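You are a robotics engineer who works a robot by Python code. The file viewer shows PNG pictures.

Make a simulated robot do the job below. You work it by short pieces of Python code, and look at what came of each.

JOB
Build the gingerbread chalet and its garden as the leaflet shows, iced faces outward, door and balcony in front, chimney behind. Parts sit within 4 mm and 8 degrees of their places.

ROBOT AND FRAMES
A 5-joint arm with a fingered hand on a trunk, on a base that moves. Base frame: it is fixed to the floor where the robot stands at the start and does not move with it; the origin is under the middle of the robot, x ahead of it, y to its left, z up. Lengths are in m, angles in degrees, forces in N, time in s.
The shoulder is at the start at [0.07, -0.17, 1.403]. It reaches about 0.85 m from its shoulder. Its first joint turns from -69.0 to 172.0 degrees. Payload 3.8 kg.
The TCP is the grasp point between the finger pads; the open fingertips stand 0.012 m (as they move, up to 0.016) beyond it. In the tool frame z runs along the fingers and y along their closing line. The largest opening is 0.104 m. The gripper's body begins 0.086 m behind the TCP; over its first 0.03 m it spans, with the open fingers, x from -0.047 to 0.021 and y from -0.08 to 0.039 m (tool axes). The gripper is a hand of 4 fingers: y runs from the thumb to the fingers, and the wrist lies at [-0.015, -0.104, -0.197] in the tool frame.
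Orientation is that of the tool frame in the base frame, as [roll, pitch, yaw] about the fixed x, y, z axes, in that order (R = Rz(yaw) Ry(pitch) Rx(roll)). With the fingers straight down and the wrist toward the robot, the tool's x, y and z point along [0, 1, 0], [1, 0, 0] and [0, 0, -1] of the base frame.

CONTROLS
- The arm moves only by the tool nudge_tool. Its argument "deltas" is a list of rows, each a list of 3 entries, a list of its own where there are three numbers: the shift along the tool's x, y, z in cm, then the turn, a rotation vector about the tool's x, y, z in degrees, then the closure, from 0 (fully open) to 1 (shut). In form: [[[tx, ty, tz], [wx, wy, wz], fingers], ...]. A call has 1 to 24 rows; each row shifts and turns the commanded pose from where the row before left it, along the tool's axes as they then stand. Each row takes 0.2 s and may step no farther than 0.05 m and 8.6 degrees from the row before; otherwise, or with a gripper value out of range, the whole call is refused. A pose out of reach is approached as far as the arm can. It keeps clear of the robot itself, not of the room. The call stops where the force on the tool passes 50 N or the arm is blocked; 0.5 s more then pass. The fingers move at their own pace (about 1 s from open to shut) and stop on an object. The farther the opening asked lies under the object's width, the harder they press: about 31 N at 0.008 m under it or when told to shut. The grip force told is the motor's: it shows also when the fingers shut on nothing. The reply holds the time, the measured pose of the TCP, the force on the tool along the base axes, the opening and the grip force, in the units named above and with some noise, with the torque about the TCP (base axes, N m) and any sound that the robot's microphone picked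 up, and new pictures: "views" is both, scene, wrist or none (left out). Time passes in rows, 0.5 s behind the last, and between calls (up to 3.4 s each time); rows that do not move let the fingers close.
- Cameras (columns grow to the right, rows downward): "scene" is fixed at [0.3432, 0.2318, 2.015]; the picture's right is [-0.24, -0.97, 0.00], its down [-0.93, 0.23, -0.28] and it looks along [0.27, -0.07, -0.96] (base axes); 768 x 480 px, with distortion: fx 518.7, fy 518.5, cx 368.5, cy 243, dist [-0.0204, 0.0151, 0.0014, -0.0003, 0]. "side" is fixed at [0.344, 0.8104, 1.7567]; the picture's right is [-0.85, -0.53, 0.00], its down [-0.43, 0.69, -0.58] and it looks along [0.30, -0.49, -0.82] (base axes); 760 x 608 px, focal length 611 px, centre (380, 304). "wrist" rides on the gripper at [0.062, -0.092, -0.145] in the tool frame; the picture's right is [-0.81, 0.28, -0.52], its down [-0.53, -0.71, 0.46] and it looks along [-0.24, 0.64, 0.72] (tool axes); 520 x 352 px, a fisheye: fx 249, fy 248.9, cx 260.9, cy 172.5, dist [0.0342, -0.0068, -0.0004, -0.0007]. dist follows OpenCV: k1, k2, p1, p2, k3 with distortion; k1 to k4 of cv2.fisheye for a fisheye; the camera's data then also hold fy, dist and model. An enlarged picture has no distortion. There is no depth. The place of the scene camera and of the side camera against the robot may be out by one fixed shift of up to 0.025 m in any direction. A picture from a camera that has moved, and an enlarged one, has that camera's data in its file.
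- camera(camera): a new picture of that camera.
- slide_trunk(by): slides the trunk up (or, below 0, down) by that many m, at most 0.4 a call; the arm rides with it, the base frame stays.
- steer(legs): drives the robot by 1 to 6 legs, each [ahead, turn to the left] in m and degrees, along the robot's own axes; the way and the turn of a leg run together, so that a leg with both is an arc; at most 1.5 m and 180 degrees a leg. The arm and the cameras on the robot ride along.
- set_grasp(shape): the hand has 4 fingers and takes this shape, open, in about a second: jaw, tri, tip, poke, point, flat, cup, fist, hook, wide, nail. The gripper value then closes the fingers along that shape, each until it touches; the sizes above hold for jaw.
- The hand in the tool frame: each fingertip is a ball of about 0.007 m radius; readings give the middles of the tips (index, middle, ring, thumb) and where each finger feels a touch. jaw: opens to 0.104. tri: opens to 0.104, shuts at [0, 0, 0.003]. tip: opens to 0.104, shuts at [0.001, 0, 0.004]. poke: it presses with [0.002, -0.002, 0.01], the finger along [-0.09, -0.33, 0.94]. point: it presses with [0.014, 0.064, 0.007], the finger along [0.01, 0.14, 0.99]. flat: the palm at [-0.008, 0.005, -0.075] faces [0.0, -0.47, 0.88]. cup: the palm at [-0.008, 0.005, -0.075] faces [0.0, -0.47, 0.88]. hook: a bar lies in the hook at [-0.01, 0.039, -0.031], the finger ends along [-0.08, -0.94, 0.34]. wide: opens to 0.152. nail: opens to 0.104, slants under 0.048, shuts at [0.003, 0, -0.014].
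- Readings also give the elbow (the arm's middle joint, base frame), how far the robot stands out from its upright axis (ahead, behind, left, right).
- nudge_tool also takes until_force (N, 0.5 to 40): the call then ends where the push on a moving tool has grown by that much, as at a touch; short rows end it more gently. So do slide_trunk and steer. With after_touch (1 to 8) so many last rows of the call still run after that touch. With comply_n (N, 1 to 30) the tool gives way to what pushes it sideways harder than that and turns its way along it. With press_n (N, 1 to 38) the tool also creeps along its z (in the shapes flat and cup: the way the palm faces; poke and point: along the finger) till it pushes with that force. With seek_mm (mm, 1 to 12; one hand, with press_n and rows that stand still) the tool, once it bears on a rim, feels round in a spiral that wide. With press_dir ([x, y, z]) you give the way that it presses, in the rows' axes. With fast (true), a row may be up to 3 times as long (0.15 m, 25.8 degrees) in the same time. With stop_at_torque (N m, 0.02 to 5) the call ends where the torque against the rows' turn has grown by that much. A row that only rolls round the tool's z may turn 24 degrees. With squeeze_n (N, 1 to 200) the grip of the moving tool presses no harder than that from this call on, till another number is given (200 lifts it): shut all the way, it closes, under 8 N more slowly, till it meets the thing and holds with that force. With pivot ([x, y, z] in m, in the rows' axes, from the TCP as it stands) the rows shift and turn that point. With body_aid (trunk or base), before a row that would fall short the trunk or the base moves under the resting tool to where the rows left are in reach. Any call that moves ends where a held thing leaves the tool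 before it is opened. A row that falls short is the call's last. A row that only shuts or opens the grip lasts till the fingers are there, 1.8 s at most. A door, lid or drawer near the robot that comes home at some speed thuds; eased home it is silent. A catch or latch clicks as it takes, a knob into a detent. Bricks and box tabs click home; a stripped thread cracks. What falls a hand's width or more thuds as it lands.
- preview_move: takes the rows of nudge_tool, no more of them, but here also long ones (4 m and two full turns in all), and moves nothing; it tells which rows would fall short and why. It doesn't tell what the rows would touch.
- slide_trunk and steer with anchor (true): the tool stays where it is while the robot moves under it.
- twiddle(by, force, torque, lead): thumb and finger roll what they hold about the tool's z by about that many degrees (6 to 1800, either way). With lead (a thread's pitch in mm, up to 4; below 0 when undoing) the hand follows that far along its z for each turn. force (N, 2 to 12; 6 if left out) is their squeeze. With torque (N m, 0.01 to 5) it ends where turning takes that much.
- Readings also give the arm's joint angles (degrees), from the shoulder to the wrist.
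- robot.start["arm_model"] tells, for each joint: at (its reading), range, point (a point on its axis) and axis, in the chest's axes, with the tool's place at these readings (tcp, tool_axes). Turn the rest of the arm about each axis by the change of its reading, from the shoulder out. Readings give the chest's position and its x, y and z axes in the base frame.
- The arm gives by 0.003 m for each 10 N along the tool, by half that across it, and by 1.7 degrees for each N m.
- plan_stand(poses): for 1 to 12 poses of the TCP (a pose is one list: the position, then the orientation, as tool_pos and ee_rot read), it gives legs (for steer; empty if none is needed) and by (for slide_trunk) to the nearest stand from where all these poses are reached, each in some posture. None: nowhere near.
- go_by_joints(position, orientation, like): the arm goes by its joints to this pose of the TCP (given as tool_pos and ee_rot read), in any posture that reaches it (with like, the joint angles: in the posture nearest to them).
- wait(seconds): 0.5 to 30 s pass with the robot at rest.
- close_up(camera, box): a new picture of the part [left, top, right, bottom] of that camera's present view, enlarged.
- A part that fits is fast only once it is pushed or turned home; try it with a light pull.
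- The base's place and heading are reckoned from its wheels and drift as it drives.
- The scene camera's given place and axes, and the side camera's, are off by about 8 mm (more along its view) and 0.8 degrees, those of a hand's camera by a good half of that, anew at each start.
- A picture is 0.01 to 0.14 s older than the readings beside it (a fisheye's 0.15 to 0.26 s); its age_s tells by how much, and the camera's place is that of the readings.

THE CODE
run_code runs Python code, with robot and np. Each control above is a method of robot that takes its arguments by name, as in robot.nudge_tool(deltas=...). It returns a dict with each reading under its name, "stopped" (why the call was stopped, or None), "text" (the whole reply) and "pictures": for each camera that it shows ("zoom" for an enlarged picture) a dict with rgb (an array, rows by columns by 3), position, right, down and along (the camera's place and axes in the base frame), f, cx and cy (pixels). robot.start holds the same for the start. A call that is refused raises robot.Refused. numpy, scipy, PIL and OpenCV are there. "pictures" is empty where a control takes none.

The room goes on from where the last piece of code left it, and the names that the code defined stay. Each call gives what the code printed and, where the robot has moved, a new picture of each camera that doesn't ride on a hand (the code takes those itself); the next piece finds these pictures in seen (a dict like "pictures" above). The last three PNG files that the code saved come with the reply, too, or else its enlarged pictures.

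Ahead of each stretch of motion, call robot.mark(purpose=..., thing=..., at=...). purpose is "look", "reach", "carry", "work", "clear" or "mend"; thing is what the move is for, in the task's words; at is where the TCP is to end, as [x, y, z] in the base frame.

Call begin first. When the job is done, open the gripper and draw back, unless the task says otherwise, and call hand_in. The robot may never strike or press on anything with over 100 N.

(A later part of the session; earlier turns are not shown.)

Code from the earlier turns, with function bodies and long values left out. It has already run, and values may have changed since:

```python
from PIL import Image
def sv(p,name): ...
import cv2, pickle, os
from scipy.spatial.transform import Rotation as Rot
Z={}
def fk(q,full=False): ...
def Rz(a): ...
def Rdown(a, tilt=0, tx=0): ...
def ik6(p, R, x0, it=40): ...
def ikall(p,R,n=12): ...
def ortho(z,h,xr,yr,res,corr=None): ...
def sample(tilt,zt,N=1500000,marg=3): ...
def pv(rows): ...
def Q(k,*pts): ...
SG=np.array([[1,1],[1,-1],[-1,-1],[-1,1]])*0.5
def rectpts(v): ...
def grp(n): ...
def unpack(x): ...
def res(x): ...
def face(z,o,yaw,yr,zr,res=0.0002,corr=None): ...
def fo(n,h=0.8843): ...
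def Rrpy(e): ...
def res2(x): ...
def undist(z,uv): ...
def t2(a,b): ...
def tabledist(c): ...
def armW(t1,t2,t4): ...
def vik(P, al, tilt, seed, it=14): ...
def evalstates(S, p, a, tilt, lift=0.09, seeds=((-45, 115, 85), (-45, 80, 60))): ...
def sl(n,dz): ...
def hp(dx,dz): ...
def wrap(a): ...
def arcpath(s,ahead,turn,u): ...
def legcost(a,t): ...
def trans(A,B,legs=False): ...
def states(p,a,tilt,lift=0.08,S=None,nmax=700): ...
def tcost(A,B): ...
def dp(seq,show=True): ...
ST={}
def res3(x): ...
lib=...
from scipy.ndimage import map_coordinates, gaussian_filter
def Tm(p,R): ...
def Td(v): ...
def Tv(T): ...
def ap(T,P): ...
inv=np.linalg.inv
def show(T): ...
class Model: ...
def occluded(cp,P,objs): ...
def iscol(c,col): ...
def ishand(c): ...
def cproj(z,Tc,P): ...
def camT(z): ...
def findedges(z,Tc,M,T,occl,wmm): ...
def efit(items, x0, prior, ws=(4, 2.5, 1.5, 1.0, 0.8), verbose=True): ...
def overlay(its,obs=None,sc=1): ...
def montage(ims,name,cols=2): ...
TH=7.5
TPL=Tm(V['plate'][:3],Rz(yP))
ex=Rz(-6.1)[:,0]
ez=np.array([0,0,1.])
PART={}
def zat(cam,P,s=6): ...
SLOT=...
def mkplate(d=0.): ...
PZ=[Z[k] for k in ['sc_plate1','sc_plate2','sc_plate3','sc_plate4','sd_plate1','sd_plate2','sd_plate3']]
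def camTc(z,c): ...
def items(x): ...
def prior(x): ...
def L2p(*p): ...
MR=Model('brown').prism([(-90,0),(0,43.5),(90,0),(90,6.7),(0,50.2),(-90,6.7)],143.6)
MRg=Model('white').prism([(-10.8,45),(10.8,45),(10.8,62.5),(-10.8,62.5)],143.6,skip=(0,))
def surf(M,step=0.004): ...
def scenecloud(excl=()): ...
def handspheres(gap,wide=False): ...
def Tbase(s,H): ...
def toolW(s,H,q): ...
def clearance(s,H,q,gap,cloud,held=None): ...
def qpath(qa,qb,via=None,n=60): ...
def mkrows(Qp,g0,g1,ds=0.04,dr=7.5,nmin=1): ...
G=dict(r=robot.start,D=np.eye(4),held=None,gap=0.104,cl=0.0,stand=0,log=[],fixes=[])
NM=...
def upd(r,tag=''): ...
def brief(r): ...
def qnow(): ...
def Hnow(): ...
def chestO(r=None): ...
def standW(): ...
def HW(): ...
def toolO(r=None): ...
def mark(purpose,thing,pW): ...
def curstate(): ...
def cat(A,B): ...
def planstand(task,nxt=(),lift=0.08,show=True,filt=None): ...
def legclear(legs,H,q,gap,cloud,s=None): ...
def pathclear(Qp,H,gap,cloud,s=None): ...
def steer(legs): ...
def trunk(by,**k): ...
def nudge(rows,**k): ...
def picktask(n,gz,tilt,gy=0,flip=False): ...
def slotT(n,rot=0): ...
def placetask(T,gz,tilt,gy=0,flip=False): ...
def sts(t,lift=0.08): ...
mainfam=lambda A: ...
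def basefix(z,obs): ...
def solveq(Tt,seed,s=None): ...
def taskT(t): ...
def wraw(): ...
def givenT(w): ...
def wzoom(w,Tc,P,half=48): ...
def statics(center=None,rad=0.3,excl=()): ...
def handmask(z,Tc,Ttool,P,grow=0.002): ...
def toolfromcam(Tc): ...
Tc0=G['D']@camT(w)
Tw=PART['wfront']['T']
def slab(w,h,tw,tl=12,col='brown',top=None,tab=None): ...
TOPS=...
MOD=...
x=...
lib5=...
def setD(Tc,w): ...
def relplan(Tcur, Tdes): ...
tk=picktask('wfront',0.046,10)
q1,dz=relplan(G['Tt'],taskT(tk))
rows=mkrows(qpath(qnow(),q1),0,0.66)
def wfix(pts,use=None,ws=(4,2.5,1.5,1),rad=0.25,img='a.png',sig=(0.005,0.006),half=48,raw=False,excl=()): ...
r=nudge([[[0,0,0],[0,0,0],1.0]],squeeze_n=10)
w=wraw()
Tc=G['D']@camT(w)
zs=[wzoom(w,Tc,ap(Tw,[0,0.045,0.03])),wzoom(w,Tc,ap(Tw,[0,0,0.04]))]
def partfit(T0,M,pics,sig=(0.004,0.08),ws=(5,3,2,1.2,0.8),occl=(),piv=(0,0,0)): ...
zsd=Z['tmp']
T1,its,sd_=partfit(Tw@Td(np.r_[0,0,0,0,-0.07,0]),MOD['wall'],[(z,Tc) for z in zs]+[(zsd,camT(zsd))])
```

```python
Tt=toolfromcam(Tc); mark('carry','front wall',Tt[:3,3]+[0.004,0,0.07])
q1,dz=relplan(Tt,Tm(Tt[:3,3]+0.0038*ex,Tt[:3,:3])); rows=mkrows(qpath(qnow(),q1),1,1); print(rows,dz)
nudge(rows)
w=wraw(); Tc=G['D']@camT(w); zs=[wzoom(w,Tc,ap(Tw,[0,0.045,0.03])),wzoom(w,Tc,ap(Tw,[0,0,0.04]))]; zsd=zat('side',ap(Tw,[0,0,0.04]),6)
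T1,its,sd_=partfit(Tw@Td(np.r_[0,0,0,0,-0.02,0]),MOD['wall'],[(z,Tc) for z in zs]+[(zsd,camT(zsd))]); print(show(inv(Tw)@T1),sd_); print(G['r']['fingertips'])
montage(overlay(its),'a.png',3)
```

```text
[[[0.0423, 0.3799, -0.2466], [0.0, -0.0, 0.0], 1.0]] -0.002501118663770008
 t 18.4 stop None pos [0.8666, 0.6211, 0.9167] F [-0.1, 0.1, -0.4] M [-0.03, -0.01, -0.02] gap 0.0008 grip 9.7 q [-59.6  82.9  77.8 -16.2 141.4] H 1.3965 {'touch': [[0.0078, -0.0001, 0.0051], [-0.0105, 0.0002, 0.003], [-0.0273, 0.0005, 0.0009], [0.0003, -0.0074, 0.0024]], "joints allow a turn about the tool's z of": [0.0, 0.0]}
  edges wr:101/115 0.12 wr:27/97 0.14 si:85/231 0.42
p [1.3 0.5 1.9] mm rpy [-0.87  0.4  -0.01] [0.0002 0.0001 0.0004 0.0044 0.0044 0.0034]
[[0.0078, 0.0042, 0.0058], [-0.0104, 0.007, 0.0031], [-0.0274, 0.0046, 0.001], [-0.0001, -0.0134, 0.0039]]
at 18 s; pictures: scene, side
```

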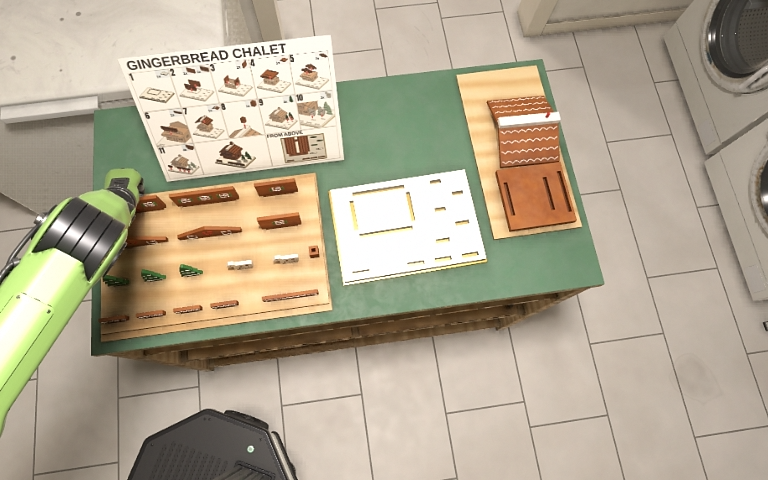

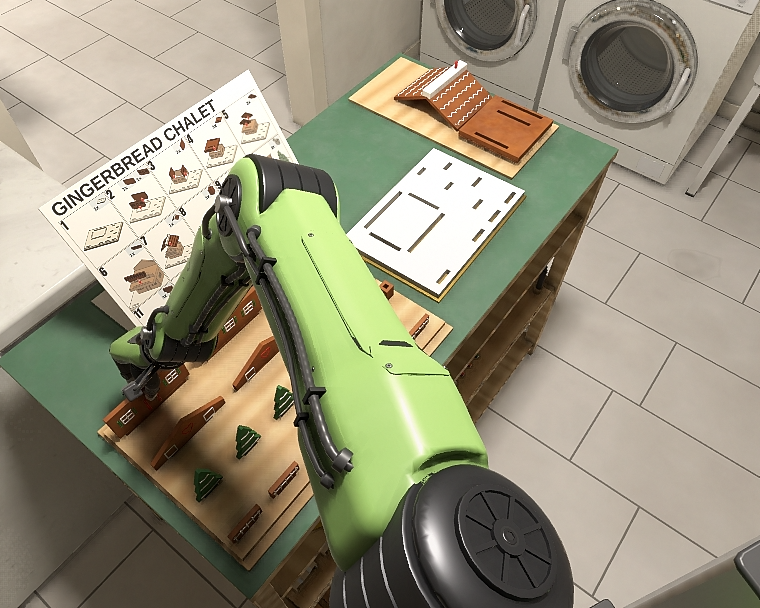

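```python
Tt=toolfromcam(Tc); Tg=inv(Tt)@T1
r=trunk(0.088); print(r['text'])
PART['wfront']['where']='hand'; G['held']=(MOD['wall'],Tg)
w=wraw(); Tc=G['D']@camT(w); Tp=toolfromcam(Tc)@Tg
zs=[wzoom(w,Tc,ap(Tp,[0,0.05,0.02])),wzoom(w,Tc,ap(Tp,[0,-0.04,0.01]))]; zsd=zat('side',ap(Tp,[0,0,0.02]),6)
T1,its,sd_=partfit(Tp,MOD['wall'],[(z,Tc) for z in zs]); print(show(T1),sd_)
montage(overlay(its),'a.png',3); sv(zsd,'b.png')
Image.fromarray(np.vstack([face(zsd,ap(T1,[-0.0038,0,0]),-6.16,(-0.08,0.08),(-0.025,0.03))])).save('c.png')
```

```text
t 19.9 stop None pos [0.8674, 0.6205, 1.0061] F [-0.1, 0.2, -1.3] M [0.01, 0.02, -0.01] gap 0.0 grip 10.4 q [-59.4  82.7  77.8 -16.3 141.1] H 1.4842 {'touch': [[0.0074, -0.0007, 0.0045], [-0.011, -0.0006, 0.0023], [-0.0276, -0.0006, 0.0], [0.0001, -0.0089, 0.0033]]}
clock: 19.9
tool_pos: [0.8674, 0.6205, 1.0061]
ee_rot: [-179.9, -9.9, 84.0]
ft_force: [-0.1, 0.2, -1.3]
moment: [0.01, 0.02, -0.01]
finger_gap: 0.0
grip_force: 10.4
shape: jaw
fingertips: [[0.0072, 0.0025, 0.0038], [-0.0104, 0.007, 0.0031], [-0.028, 0.0037, -0.0006], [0.0, -0.0144, 0.0037]]
touch: [[0.0074, -0.0007, 0.0045], [-0.011, -0.0006, 0.0023], [-0.0276, -0.0006, 0.0], [0.0001, -0.0089, 0.0033]]
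joint angles: [-59.4, 82.7, 0.0, 77.8, 0.0, -16.3, 141.1]
elbow: [0.6155, 0.5214, 1.4375]
trunk travel left (down, up): [-0.937, 0.003]
robot x, y, heading: [0.1638, 0.7602, 57.1]
stands out: [0.292, 0.272, 0.309, 0.724]
chest position: [0.164, 0.7604, 1.4842]
chest axes: [[0.5459, 0.8379, 0.0], [-0.8379, 0.5459, 0.0006], [0.0005, -0.0003, 1.0]]
  edges wr:99/109 0.05 wr:38/123 0.08
p [866.  627.9 960.8] mm rpy [-1.19 -1.41 -5.77] [0.0002 0.0001 0.0003 0.0047 0.0034 0.003 ]
at 20 s; pictures: scene, side, a.png, b.png, c.png
```

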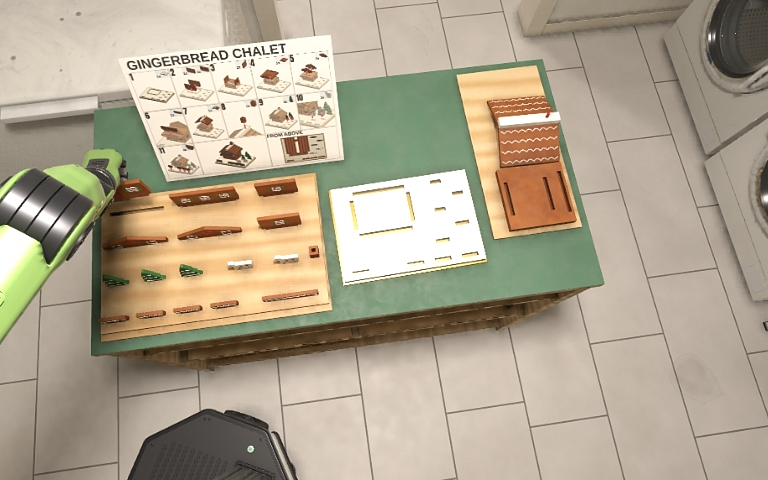

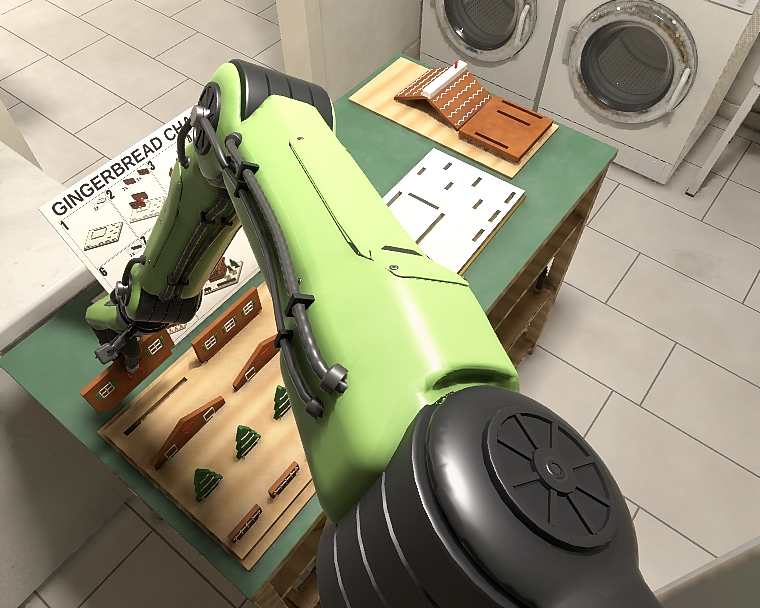

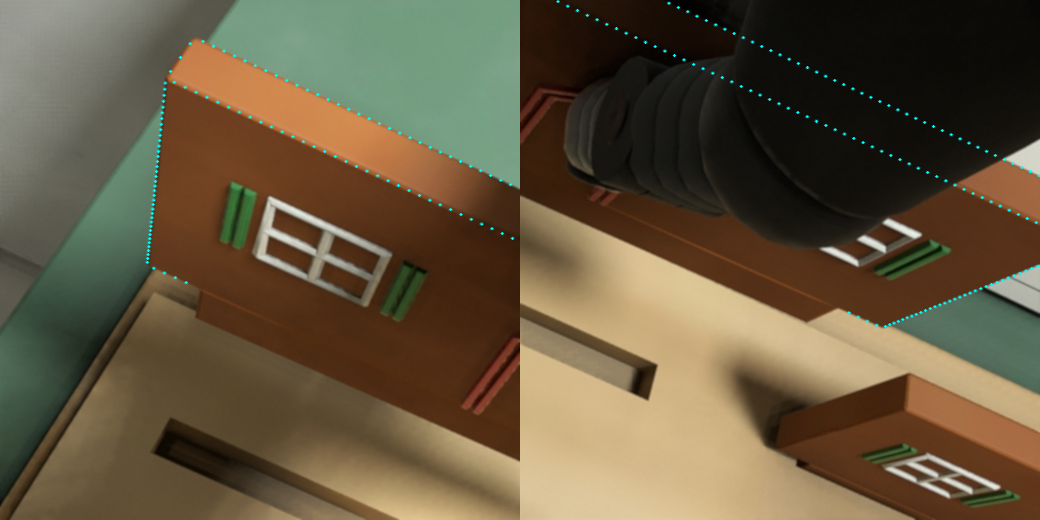

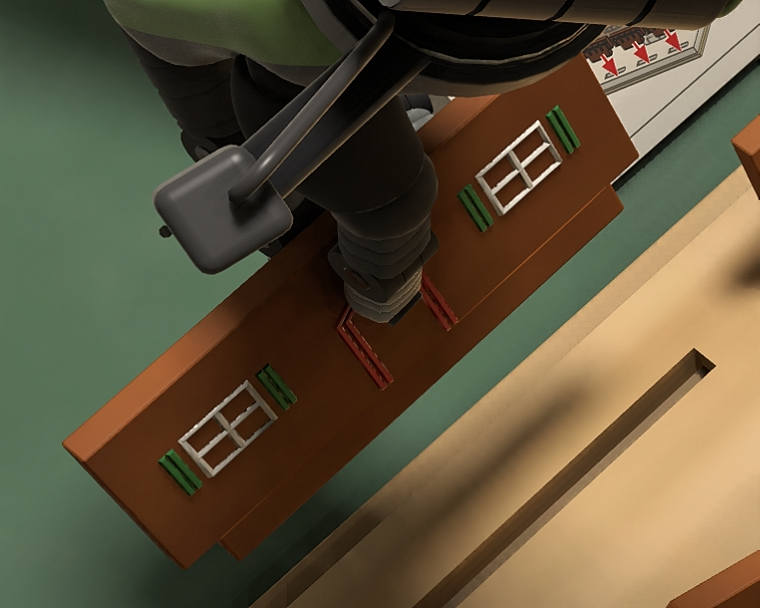

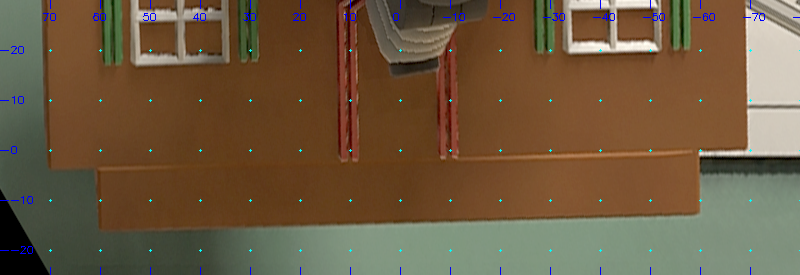

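```python
def slabH(w,h,tw,tl=12,col='brown',top=None):
    w=w/2-0.2; h=h-0.2; t=tw/2-0.2
    poly=top if top is not None else [(-w,0.2),(w,0.2),(w,h),(-w,h)]
    poly=[poly[0],(-t,0.2),(-t,-tl+0.2),(t,-tl+0.2),(t,0.2)]+list(poly[1:])
    M=Model(col).prism(poly,TH); M.tw=tw; M.tl=tl; return M
MODH={'wall':slabH(140,60,120),'side':slabH(90,60,70),'rail':slabH(120,20,100,11),'fence':slabH(56,22,36),'gable':slabH(140,50,80,11,top=TOPS['gable']),'tree':slabH(46,70,24,col='green',top=TOPS['tree']),'cow':slabH(40,33,30,col='white',top=TOPS['cow'])}
lib6=r'''
def jointfit(ppts,spts,use=None,fixed=('scene','side'),ws=(5,3,2,1.2,0.8),rad=0.2,img='a.png',sigT=0.004,sigP=(0.002,0.03),half=44,sc=6,cols=3):
    # tool pose from the still things, and the held part's pose, from all cameras
    M,Tg=G['held']; w=wraw(); Tc0=G['D']@camT(w); Tt=toolfromcam(Tc0); X=inv(Tt)@Tc0; Tp=Tt@Tg
    zs=[wzoom(w,Tc0,ap(Tp,P),half) for P in ppts]+[wzoom(w,Tc0,P,half) for P in spts]
    fz=[zat(c,ap(Tp,[0,0,0.012]),sc) for c in fixed]
    sx=statics(Tp[:3,3],rad); tool=lambda x: Tm(Tt[:3,3]+x[:3],Rot.from_rotvec(x[3:6]).as_matrix()@Tt[:3,:3])
    Rg=Tm(np.zeros(3),Tg[:3,:3]); part=lambda x: tool(x)@Rg@Td(x[6:])@inv(Rg)@Tg
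    extra=lambda T:[(MRg,T)] if M is MR else []
    def it(x):
        T=part(x); Tc=tool(x)@X; oc=[(a,b) for m,a,b in sx]
        o=[(z,c,M,T,oc+extra(T)) for z,c in [(z,Tc) for z in zs]+[(z,camT(z)) for z in fz]]
        if M is MR: o+=[(z,c,MRg,T,[(M,T)]) for z,c in [(z,Tc) for z in zs]+[(z,camT(z)) for z in fz]]
        return o+[(z,Tc,A,B,[(a,b) for m,a,b in sx if m!=n]+[(M,T)]) for z in zs for n,A,B in sx if use is None or n in use]
    x,ob,cov=efit(it,np.zeros(12),lambda x:x/np.r_[sigT,sigT,0.002,0.004,0.004,0.008,[sigP[0]]*3,[sigP[1]]*3],ws=ws)
    J=np.stack([(Tv(inv(part(x))@part(x+1e-6*e)))/1e-6 for e in np.eye(12)],1); sd=np.sqrt(np.diag(J@cov@J.T))
    print('  dtool',(x[:3]*1000).round(1),np.degrees(x[3:6]).round(2),'dgrip',(x[6:9]*1000).round(1),np.degrees(x[9:]).round(2),'sd',(sd[:3]*1000).round(2),np.degrees(sd[3:]).round(2))
    if img: montage(overlay(it(x)),img,cols)
    setD(tool(x)@X,w); G['fixes'][-1]['both']=len(spts); G['Tp']=part(x); G['Tt']=tool(x); G['held']=(M,inv(tool(x))@part(x)); G['its']=it(x); G['ob']=ob
    print('  part',show(G['Tp']),'| in tool',show(G['held'][1])); return G['Tp']
'''
exec(lib6)
G['held']=(MODH['wall'],inv(toolfromcam(Tc))@T1)
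jointfit([[0,0.05,0.02],[0,-0.04,0.01]],[ap(PART['wback']['T'],[0,0.02,0.03])],use=('wback','g1'),fixed=('side',))
tk=placetask(slotT('s_front'),0.046,10); tk['p']=tk['p']+0.004*ex
S_,q_,H_,legs=planstand(tk,ST['wb',-35],filt=mainfam)
cloud=scenecloud(); print(legclear(legs,HW(),qnow(),0.008,cloud), pathclear(qpath(qnow(),q_),HW(),0.008,cloud,S_))
```

```text
edges wr:145/150 0.04 wr:68/149 0.07 wr:41/55 0.07 si:121/316 0.09 wr:115/118 0.17 wr:264/267 0.15
  dtool [-2.6  1.4  1.2] [ 0.02 -0.02 -0.09] dgrip [ 0.   0.1 -0.1] [-0.19  0.36 -0.09] sd [0.3  0.16 0.51] [0.16 0.1  0.11]
  tool p [ 866.4  628.6 1008.6] mm rpy [-179.94   -9.69   83.86] | D [-1.5  9.5  2.7] -0.05 tilt res [ 0.02 -0.02]
  part p [863.1 629.3 961.8] mm rpy [-1.35 -1.06 -5.96] | in tool p [-7.6 -3.3 46.2] mm rpy [168.96   1.08  89.64]
total 30.8
   [ 0.163  0.77  56.867] q [-59.  83.  78. -16. 141.] H 1.49 C 0.0 G 0.00 d 0.40 a 0 t 0 
   [ 0.015  0.415 44.   ] q [-52.  77.  63.   6. 122.] H 1.39 C 1.6 G 1.02 d 0.51 a -4.478300357248457 t 10 [[-0.3866, 20.87], [0.0, -33.74]]
   [ 0.12   0.555 60.   ] q [ -2.  48.  63. -72.  51.] H 1.42 C 1.3 G 0.90 d 0.42 a -6.2 t -35 [[0.1754, 14.13]]
   [ 0.116 -0.048 76.   ] q [-59.  93.  45.  88.  -7.] H 1.25 C 7.2 G 1.71 d 0.36 a 175.51 t -35 [[0.0, 43.22], [-0.6087, -27.22]]
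(np.float64(0.015), 'part-t2', 0.4) (np.float64(0.079), 'part-table')
at 20 s; pictures: none, as the robot has not moved
```

```python
mark('carry','front wall',tk['p'])
r=steer(legs); print(r['fingertips'])
w=wraw(); Tc=G['D']@camT(w)
montage(overlay([(w,Tc,M,T,[]) for n,M,T in statics()]+[(w,Tc,G['held'][0],toolfromcam(Tc)@G['held'][1],[])],sc=2),'a.png')
```

```text
t 24.1 stop None pos [0.6674, 0.1147, 1.0059] F [-0.2, -0.3, -0.4] M [0.02, 0.0, 0.0] gap 0.0 grip 10.1 q [-59.4  82.7  77.7 -16.2 141.1] H 1.4857 {'touch': [[0.0065, -0.0014, 0.0046], [-0.0104, -0.0007, 0.0023], [-0.0277, -0.0008, 0.0], [0.0006, -0.0091, 0.0034]]}
 stand [ 0.0129  0.4209 43.7323]
[[0.0072, 0.0025, 0.0038], [-0.011, 0.0054, 0.0028], [-0.028, 0.0037, -0.0006], [0.0001, -0.0133, 0.0036]]
at 24 s; pictures: scene, side, a.png
```

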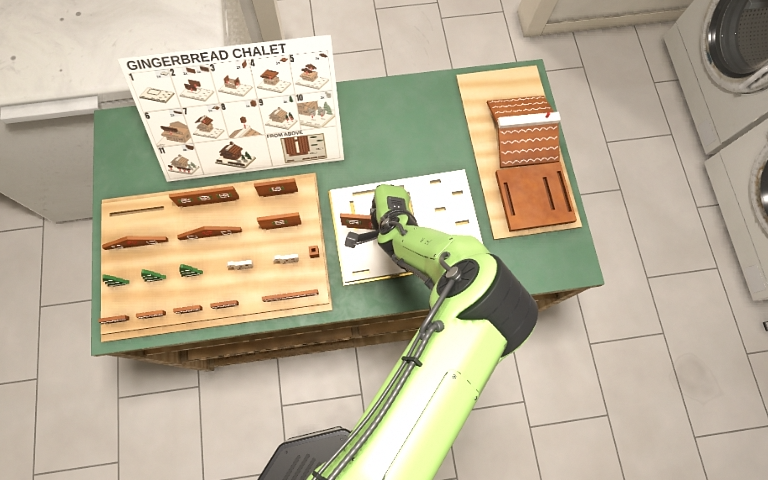

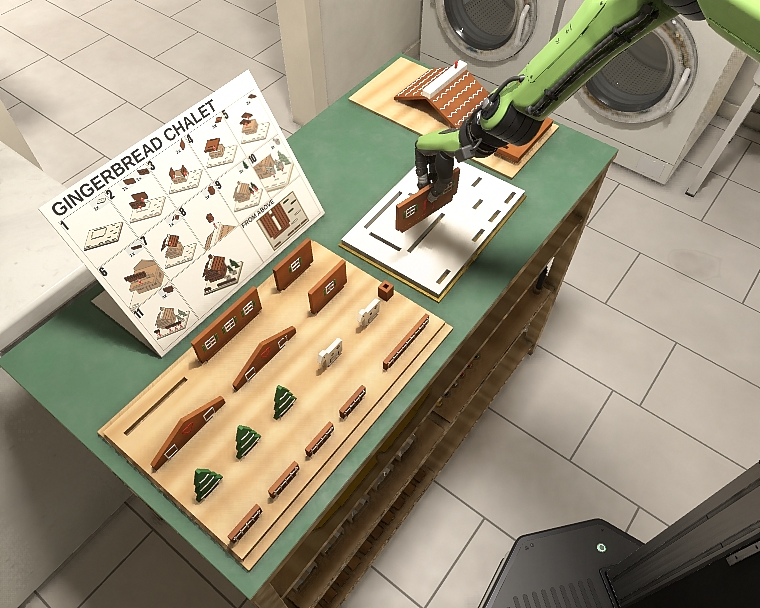

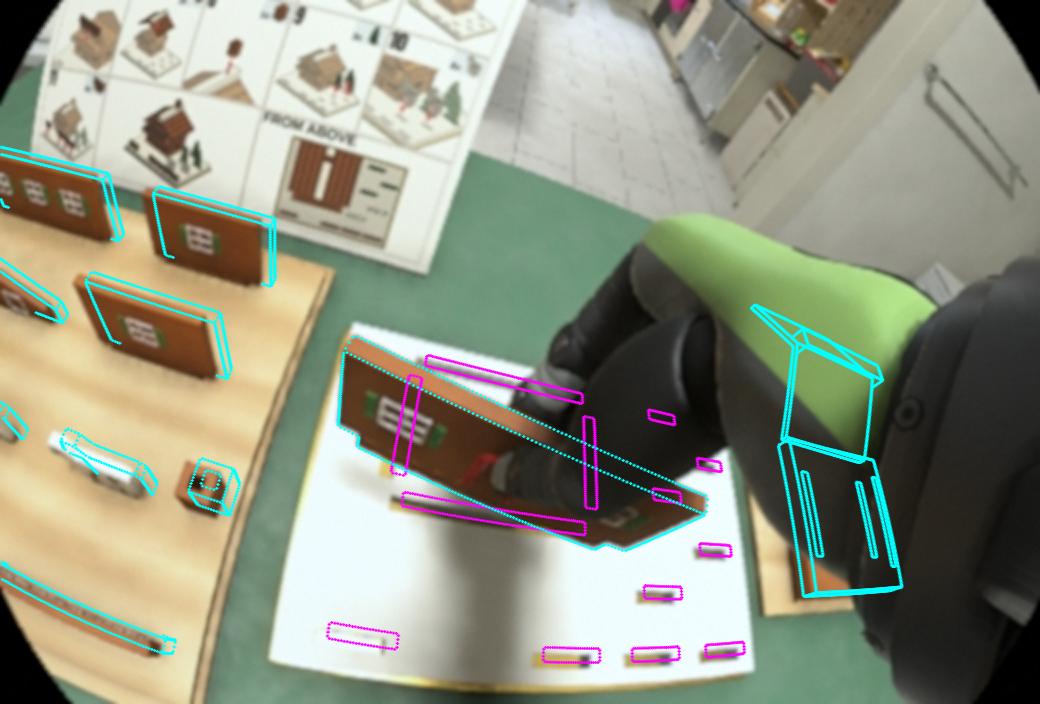

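```python
lib7=r'''
def coarse(rng_=0.021,img=None,rad=0.4):
    w=wraw(); Tc=G['D']@camT(w); Tt=toolfromcam(Tc); sx=statics(Tt[:3,3],rad); hd=[(G['held'][0],Tt@G['held'][1])] if G['held'] else []
    im=gaussian_filter(np.asarray(w['rgb'],np.float32),(0.8,0.8,0)); gy,gx=np.gradient(im,axis=(0,1)); Ps=[];Es=[]
    for n,M,T in sx:
        S=M.samples()[::2]; P=ap(T,S[:,:3]); v=Tc[:3,3]-P; c1=np.sum((S[:,6:9]@T[:3,:3].T)*v,1); c2=np.sum((S[:,9:12]@T[:3,:3].T)*v,1)
        uv=cproj(w,Tc,P); ok=(np.maximum(c1,c2)>0)&((np.minimum(c1,c2)<0)|(S[:,12]>0))&(uv[:,0]>20)&(uv[:,0]<440)&(uv[:,1]>10)&(uv[:,1]<345)
        P,S=P[ok],S[ok]
        if not len(P): continue
        ok=~occluded(Tc[:3,3],P,[(a,b) for m,a,b in sx if np.linalg.norm(b[:3,3]-T[:3,3])<0.16]+hd)&~handmask(w,Tc,Tt,P,0.005); Ps.append(P[ok]); Es.append(S[ok,3:6]@T[:3,:3].T)
    P=np.vstack(Ps);E=np.vstack(Es); uv=cproj(w,Tc,P); t=cproj(w,Tc,P+E*1e-4)-uv; t/=np.linalg.norm(t,axis=1)[:,None]
    def score(d):
        Q_=(P-Tt[:3,3]-[d[0],d[1],0])@Rz(d[2])+Tt[:3,3]; u=cproj(w,Tc,Q_); i=np.clip(np.round(u[:,1]).astype(int),0,351); j=np.clip(np.round(u[:,0]).astype(int),0,519)
        return np.minimum(np.linalg.norm(gx[i,j]*t[:,1:2]-gy[i,j]*t[:,0:1],axis=1),25).mean()
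    g=np.arange(-rng_,rng_+1e-6,0.001); C=[(score((a,b,0)),a,b) for a in g for b in g]; s,a,b=max(C)
    s2=max(c[0] for c in C if np.hypot(c[1]-a,c[2]-b)>0.005)
    s,a,b,y=max((score((a+i,b+j,y)),a+i,b+j,y) for i in np.arange(-3,4)*0.0007 for j in np.arange(-3,4)*0.0007 for y in np.arange(-4,5)*0.3)
    Dn=Tm(Tt[:3,3]+[a,b,0],Rz(y))@Tm(-Tt[:3,3],np.eye(3)); G['D']=Dn@G['D']; print('  coarse',round(a*1000,1),round(b*1000,1),round(y,2),'score %.1f next %.1f n %d'%(s,s2,len(P)))
    if img:
        Tc=G['D']@camT(w); montage(overlay([(w,Tc,M,T,[]) for n,M,T in sx]+[(w,Tc,G['held'][0],toolfromcam(Tc)@G['held'][1],[])]*(G['held'] is not None),sc=2),img)
def sp(n,dx=0,dy=0): return ap(slotT(n),[dx,dy,0])
'''
exec(lib7)
coarse()
jointfit([[0,0.05,0.01],[0,-0.04,0.0]],[sp('s_f1'),sp('s_f2',0.02,-0.04)],use=('plate',),ws=(3,2,1.2,0.8))
```

```text
coarse 3.3 -8.4 0.0 score 22.5 next 19.2 n 628
  edges wr:136/142 0.09 wr:63/137 0.05 wr:55/55 0.02 sc:165/364 0.16 si:286/408 0.09 wr:107/133 0.06 wr:46/93 0.04 wr:6/54 0.53 wr:256/263 0.06
  dtool [ 0.7  3.  -0.8] [-0.37 -0.01 -0.1 ] dgrip [ 0.1 -0.1 -0.1] [ 0.15 -0.09  0.14] sd [0.06 0.08 0.12] [0.09 0.05 0.05]
  tool p [ 669.4  118.7 1008.3] mm rpy [179.88  -9.44  70.64] | D [2.3 5.3 1.9] -0.15 tilt res [-0.37 -0.01]
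  part p [666.6 119.8 961.4] mm rpy [ -1.45  -1.32 -19.07] | in tool p [-7.6 -3.1 46.3] mm rpy [169.11   1.14  89.49]
at 24 s; pictures: none, as the robot has not moved
```

```python
def Hnow(): return 0.5482-G['r']['trunk travel left (down, up)'][0]
def HW(): return Hnow()+G['D'][2,3]
def err(Tt,label=''):
    E=inv(Tt)@G['Tp']; M=G['held'][0]; tl=getattr(M,'tl',0)/1000; tw=getattr(M,'tw',0)/2000
    a,b=ap(E,[[0,tw,-tl],[0,-tw,-tl]])*1000
    print('  ERR',label,show(E),'| tab ends',a.round(2),b.round(2)); return E,a,b
def toplace(Tt,h):
    Td_=Tm(np.array([0,0,h]),np.eye(3))@Tt@inv(G['held'][1]); q1,dz=relplan(G['Tt'],Td_); return q1,dz,Td_
Tslot=slotT('s_front')
q1,dz,Tdes=toplace(Tslot,0.016); print(q1,dz); Qp=qpath(qnow(),q1); cloud=scenecloud(); print(pathclear(Qp,HW(),0.008,cloud))
mark('carry','front wall',Tdes[:3,3]-0.016*ez)
nudge(mkrows(Qp,1,1)); trunk(dz)
jointfit([[0,0.05,0.0],[0,-0.04,0.0]],[sp('s_f1'),sp('s_f2',0.02,-0.02)],use=('plate',),ws=(4,2.5,1.5,1,0.8)); err(Tslot)
```

```text
[-53.4036  78.3164  62.177    7.9969 124.1055] -0.08703225590640318
(np.float64(0.08), 'part-table')
 t 25.4 stop None pos [0.6789, 0.0833, 1.0176] F [0.0, -0.9, -0.5] M [-0.03, 0.02, -0.03] gap 0.0 grip 10.0 q [-53.   78.   62.1   8.  123.7] H 1.4852 {'touch': [[0.0075, -0.0004, 0.0043], [-0.0116, -0.001, 0.0023], [-0.0281, -0.0011, 0.0004], [0.0006, -0.0095, 0.0034]], "joints allow a turn about the tool's z of": [10.0, 0.0]}
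 t 26.9 stop None pos [0.6797, 0.084, 0.9305] F [0.2, 0.3, -1.3] M [-0.01, -0.03, -0.01] gap 0.0008 grip 10.3 q [-53.4  78.4  62.1   8.2 124.3] H 1.3982 {'touch': [[0.0059, -0.0017, 0.0046], None, [-0.0267, -0.0013, -0.0001], [0.0004, -0.0093, 0.0033]]}
  edges wr:111/133 0.09 wr:70/138 0.10 wr:47/59 0.06 sc:125/317 0.29 si:259/407 0.11 wr:44/46 0.04 wr:30/54 0.05 wr:46/76 0.07
  dtool [ 1.2  1.1 -2.5] [-0.19 -0.57  0.09] dgrip [-0.6 -0.5  0.3] [-0.94 -0.33 -0.79] sd [0.07 0.14 0.19] [0.14 0.06 0.06]
  tool p [683.1  87.3 931.3] mm rpy [-179.18  -11.29   85.17] | D [ 3.6  5.4 -0.6] -0.06 tilt res [-0.19 -0.57]
  part p [679.   88.  884.8] mm rpy [-0.53 -0.74 -5.19] | in tool p [-8.8 -3.4 45.8] mm rpy [168.18   1.62  90.2 ]
  ERR  p [ 1.2 -0.9 14.8] mm rpy [-0.53 -0.74 -0.71] | tab ends [ 2.15 58.94  2.28] [  0.64 -61.04   3.4 ]
at 27 s; pictures: scene, side
```

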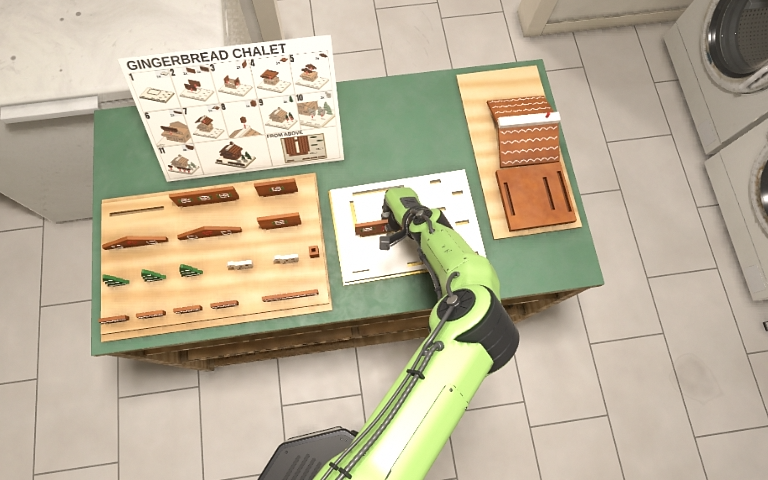

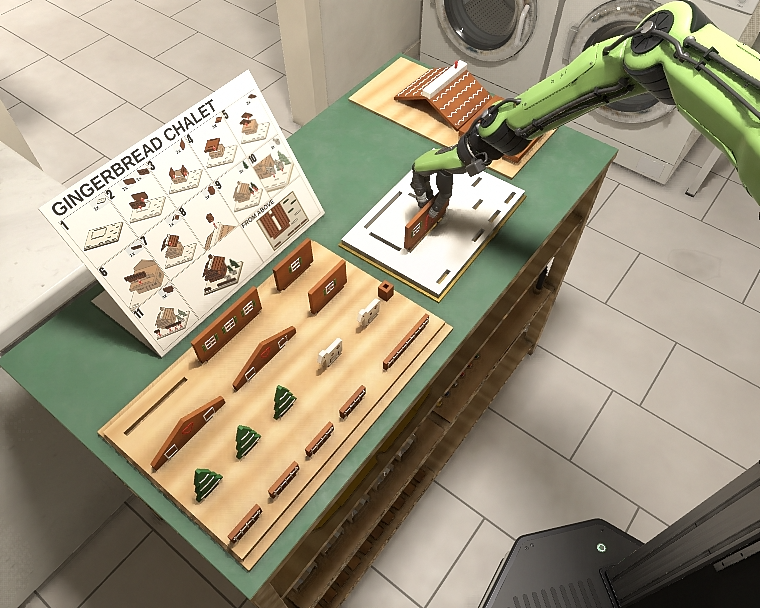

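```python
def montage(ims,name,cols=2):
    cols=min(3 if len(ims)>4 else 2,len(ims)); o=[]
    for i in ims:
        if len(ims)>4 and i.shape[1]>520: y0=max(0,(i.shape[0]-520)//2); x0=(i.shape[1]-520)//2; i=i[y0:y0+520,x0:x0+520]
        o.append(i)
    h=max(i.shape[0] for i in o); w=max(i.shape[1] for i in o); rows=-(-len(o)//cols); M=np.zeros((rows*h,cols*w,3),np.uint8)
    for k,i in enumerate(o): M[k//cols*h:k//cols*h+i.shape[0],k%cols*w:k%cols*w+i.shape[1]]=i
    if max(M.shape)>1560: f=1560/max(M.shape); M=cv2.resize(M,None,fx=f,fy=f,interpolation=cv2.INTER_AREA)
    Image.fromarray(M).save(name)
montage(overlay(G['its']),'a.png'); print(G['r']['fingertips'])
```

```text
[[0.006, 0.0027, 0.0045], [-0.0103, 0.0057, 0.002], [-0.0277, 0.0031, 0.0006], [0.0001, -0.0133, 0.0036]]
at 27 s; pictures: a.png
```

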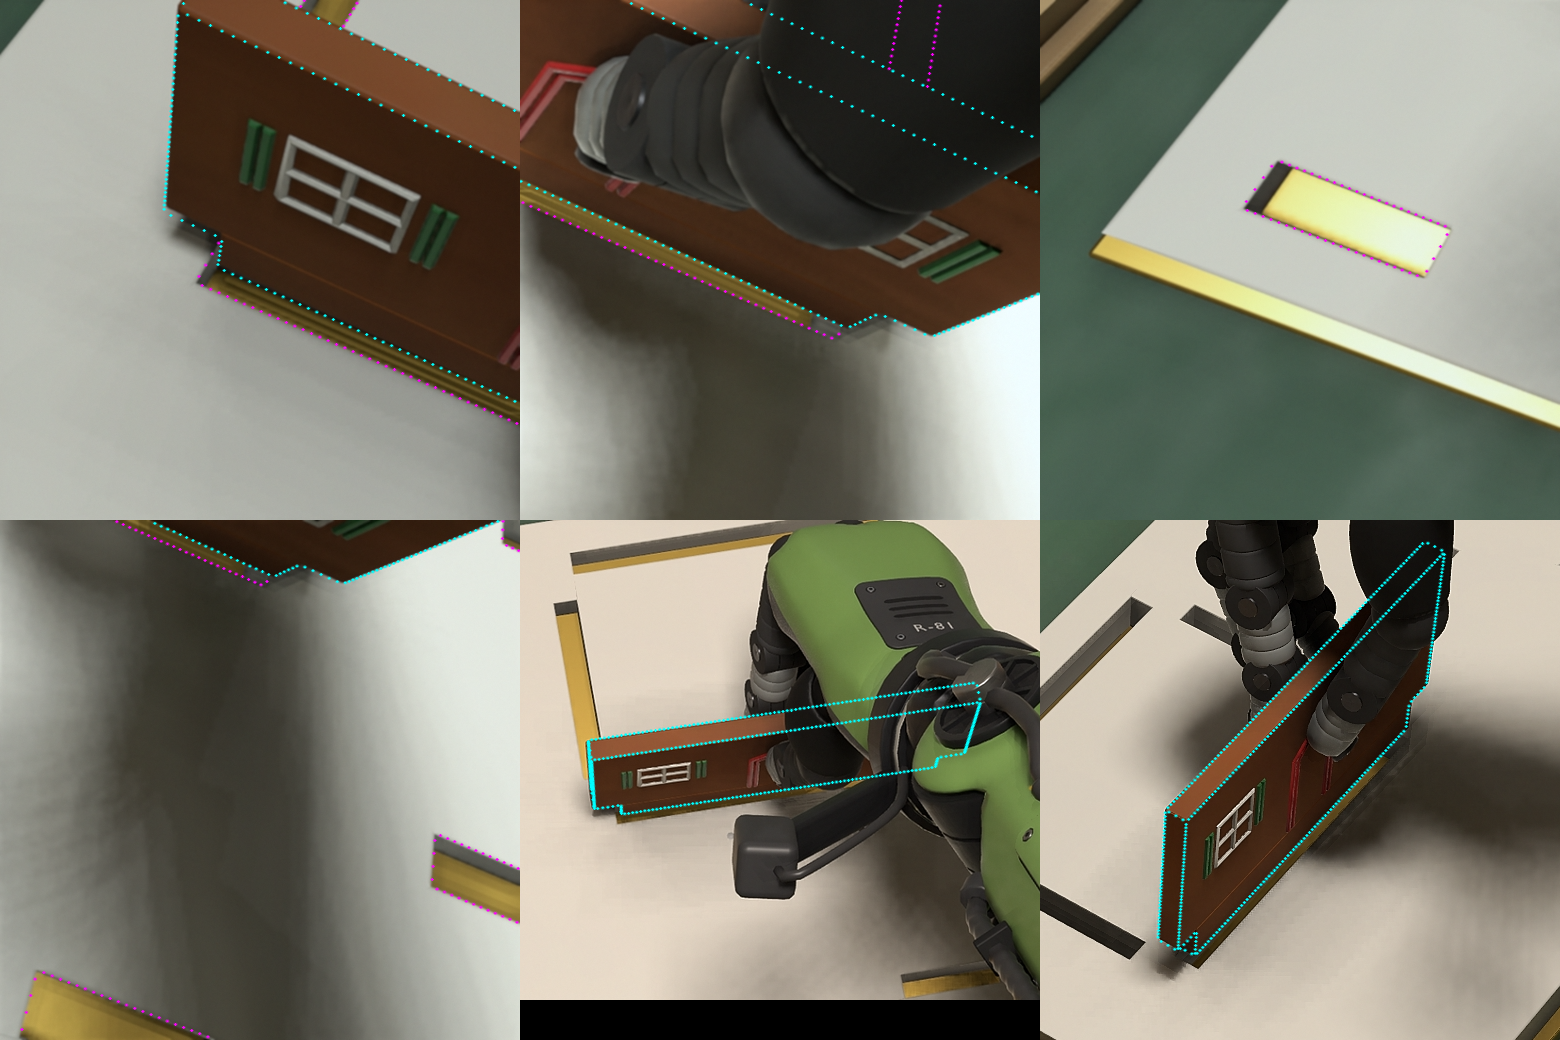

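```python
lib=lib.replace("if col=='plate': return (R/B<1.45)&(R/G<1.2)&(G/R<1.12)&(R>95)","if col=='plate': return (R/B<1.55)&(R/G<1.22)&(G/R<1.12)&(R>48)")
lib=lib.replace("good&=np.where(hole[:,None],ci.sum(-1)>co.sum(-1)+25,","good&=np.where(hole[:,None],(ci.sum(-1)>co.sum(-1)*1.1+10)|((co[...,0]+1)/(co[...,2]+1)>1.25*(ci[...,0]+1)/(ci[...,2]+1)) if M.col=='plate' else ci.sum(-1)>co.sum(-1)+25,")
lib=lib.replace("    if len(ii): ii=ii[~occluded(cp,P[ii],[(M,T)]+list(occl))]\n","    if len(ii): ii=ii[~occluded(cp,P[ii],[(M,T)]+list(occl))]\n    if len(ii) and G.get('mask') is not None: ii=ii[~handmask(z,Tc,G['mask'],P[ii],0.0005)]\n")
lib=lib[:lib.index('def montage')]
_Model=Model; exec(lib)
lib6=lib6.replace("    sx=statics(Tp[:3,3],rad);","    G['mask']=Tt; sx=statics(Tp[:3,3],rad);").replace("    if img: montage","    G['mask']=None\n    if img: montage")
exec(lib6)
def mkplate():
    M=Model('plate'); M.prism([(-160,-13),(160,-13),(160,0),(-160,0)],220,edges=False)
    P=np.c_[SG*[0.22,0.32],np.zeros(4)]
    for i in range(4):
        a,b=P[i],P[(i+1)%4]; m=(a+b)/2; M.E.append((a,b,ez,-m/np.linalg.norm(m)*-1,'h'))
    for n,(x,y,a,b) in SLOT.items(): M.hole(x,y,a,b)
    return M
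MP=mkplate()
it=lambda x:[(z,camT(z),MP,TPL@Td(x),[]) for z in PZ]
x,ob,cov=efit(it,np.zeros(6),lambda x:x/0.01,ws=(1,0.8)); print(x)
for o,(z,Tc,M,T,_) in zip(ob,it(x)):
    r=np.sum((cproj(z,Tc,ap(T,o['P']))-o['uv'])*o['n'],1)/o['ppm']; print([ (e,round(float(np.median(r[o['eid']==e])),2)) for e in range(4) if (o['eid']==e).sum()>5])
jointfit([[0,0.05,0.0],[0,-0.04,0.0]],[sp('s_f1'),sp('s_f2',0.02,-0.04),sp('s_back',0,0.05)],use=('plate',),ws=(3,2,1.2,0.8,0.6)); err(Tslot)
```

```text
edges sc:932/932 0.05 sc:768/768 0.04 sc:728/728 0.08 sc:606/606 0.04 si:853/853 0.04 si:932/932 0.05 si:595/595 0.04
[ 0.     -0.     -0.0001  0.0002 -0.0013  0.0001]
[(0, -0.07), (3, 0.2)]
[(0, -0.06), (1, 0.09)]
[(2, 0.1), (3, 0.34)]
[(1, 0.14), (2, -0.03)]
[(0, -0.01), (2, -0.02), (3, -0.01)]
[(0, -0.0), (1, -0.07), (2, -0.03)]
[(2, -0.04), (3, 0.02)]
  edges wr:114/136 0.10 wr:66/83 0.07 wr:48/60 0.06 wr:35/36 0.18 sc:123/153 0.38 si:231/314 0.09 wr:48/49 0.06 wr:35/40 0.08 wr:93/142 0.07 wr:95/114 0.12 wr:218/218 0.07
  dtool [ 0.3  0.3 -0. ] [-0.28 -0.34 -0.01] dgrip [-0.2 -0.1  0.2] [ 0.3  -0.11  0.12] sd [0.07 0.1  0.16] [0.13 0.06 0.05]
  tool p [683.3  87.6 931.3] mm rpy [-178.95  -11.17   85.11] | D [ 3.9  5.8 -0.7] -0.07 tilt res [-0.28 -0.34]
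  part p [679.   88.3 885. ] mm rpy [-0.35 -0.63 -5.08] | in tool p [-8.6 -3.5 45.6] mm rpy [168.48   1.71  90.06]
  ERR  p [ 1.2 -0.6 15. ] mm rpy [-0.35 -0.63 -0.6 ] | tab ends [ 1.96 59.29  2.68] [  0.7  -60.7    3.42]
at 27 s; pictures: a.png
```

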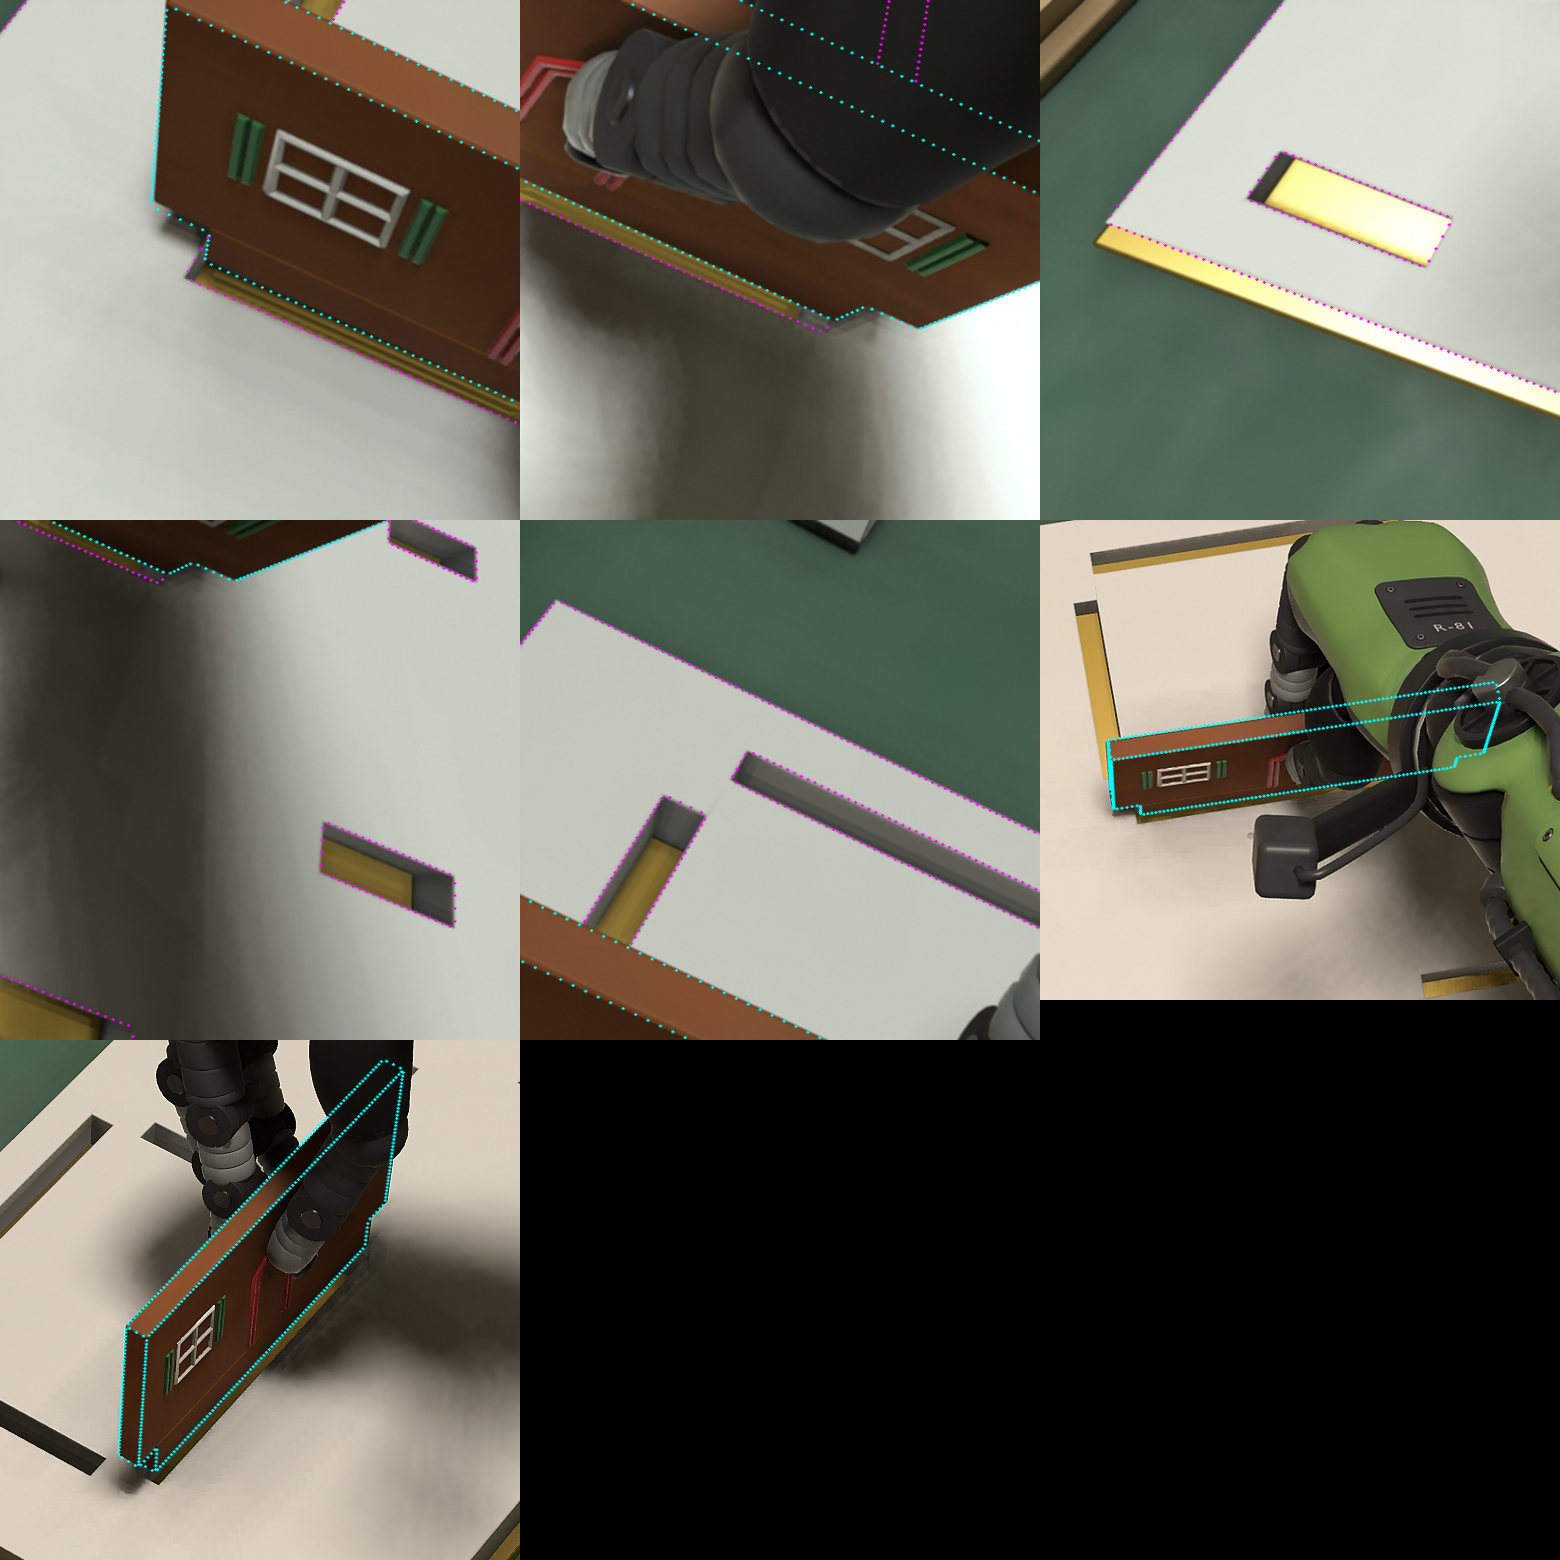

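```python
def edgeres(its=None,ob=None):
    for o,(z,Tc,M,T,_) in zip(ob or G['ob'],its or G['its']):
        if not o or M is MP: continue
        r=-np.sum((cproj(z,Tc,ap(T,o['P']))-o['uv'])*o['n'],1)/o['ppm']
        print(z['cam'],[(((M.E[e][0]+M.E[e][1])*500).round(0).astype(int).tolist(),int((o['eid']==e).sum()),round(float(np.median(r[o['eid']==e])),2)) for e in np.unique(o['eid']) if (o['eid']==e).sum()>3])
edgeres()
z=[i[0] for i in G['its'] if i[0]['cam']=='scene'][0]; im=overlay([i for i in G['its'] if i[0] is z],sc=4)[0]; Image.fromarray(im[760:1300,700:1700]).save('a.png')
print([ (i[0]['cam'],i[0]['age_s']) for i in G['its']][:8])
```

```text
wrist [([-4, 0, -12], 28, -0.0), ([-4, 70, 30], 37, -0.14), ([-4, 0, 60], 30, 0.0), ([4, 0, 60], 19, 0.18)]
wrist [([-4, -65, 0], 4, -0.19), ([-4, 0, -12], 35, -0.12), ([-4, 0, 60], 5, -0.01), ([-4, -70, 30], 22, -0.05)]
wrist [([-4, 0, -12], 13, -0.02), ([-4, -70, 30], 32, -0.07)]
wrist [([-4, 0, 60], 12, -0.0), ([4, 0, 60], 23, 0.2)]
scene [([-4, 0, -12], 31, 0.38), ([-4, 65, 0], 4, -0.05), ([-4, 0, 60], 43, 0.38), ([4, 0, 60], 45, -0.36)]
side [([-4, -65, 0], 5, 0.09), ([-4, 0, -12], 70, 0.17), ([-4, 60, -6], 5, 0.03), ([-4, 65, 0], 5, -0.4), ([4, 70, 30], 38, 0.07), ([-4, 0, 60], 44, 0.03), ([4, 0, 60], 46, -0.0), ([-4, -70, 30], 12, 0.69)]
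[('wrist', 0.21), ('wrist', 0.21), ('wrist', 0.21), ('wrist', 0.21), ('wrist', 0.21), ('scene', 0.022), ('side', 0.037), ('wrist', 0.21)]
at 27 s; pictures: a.png
```

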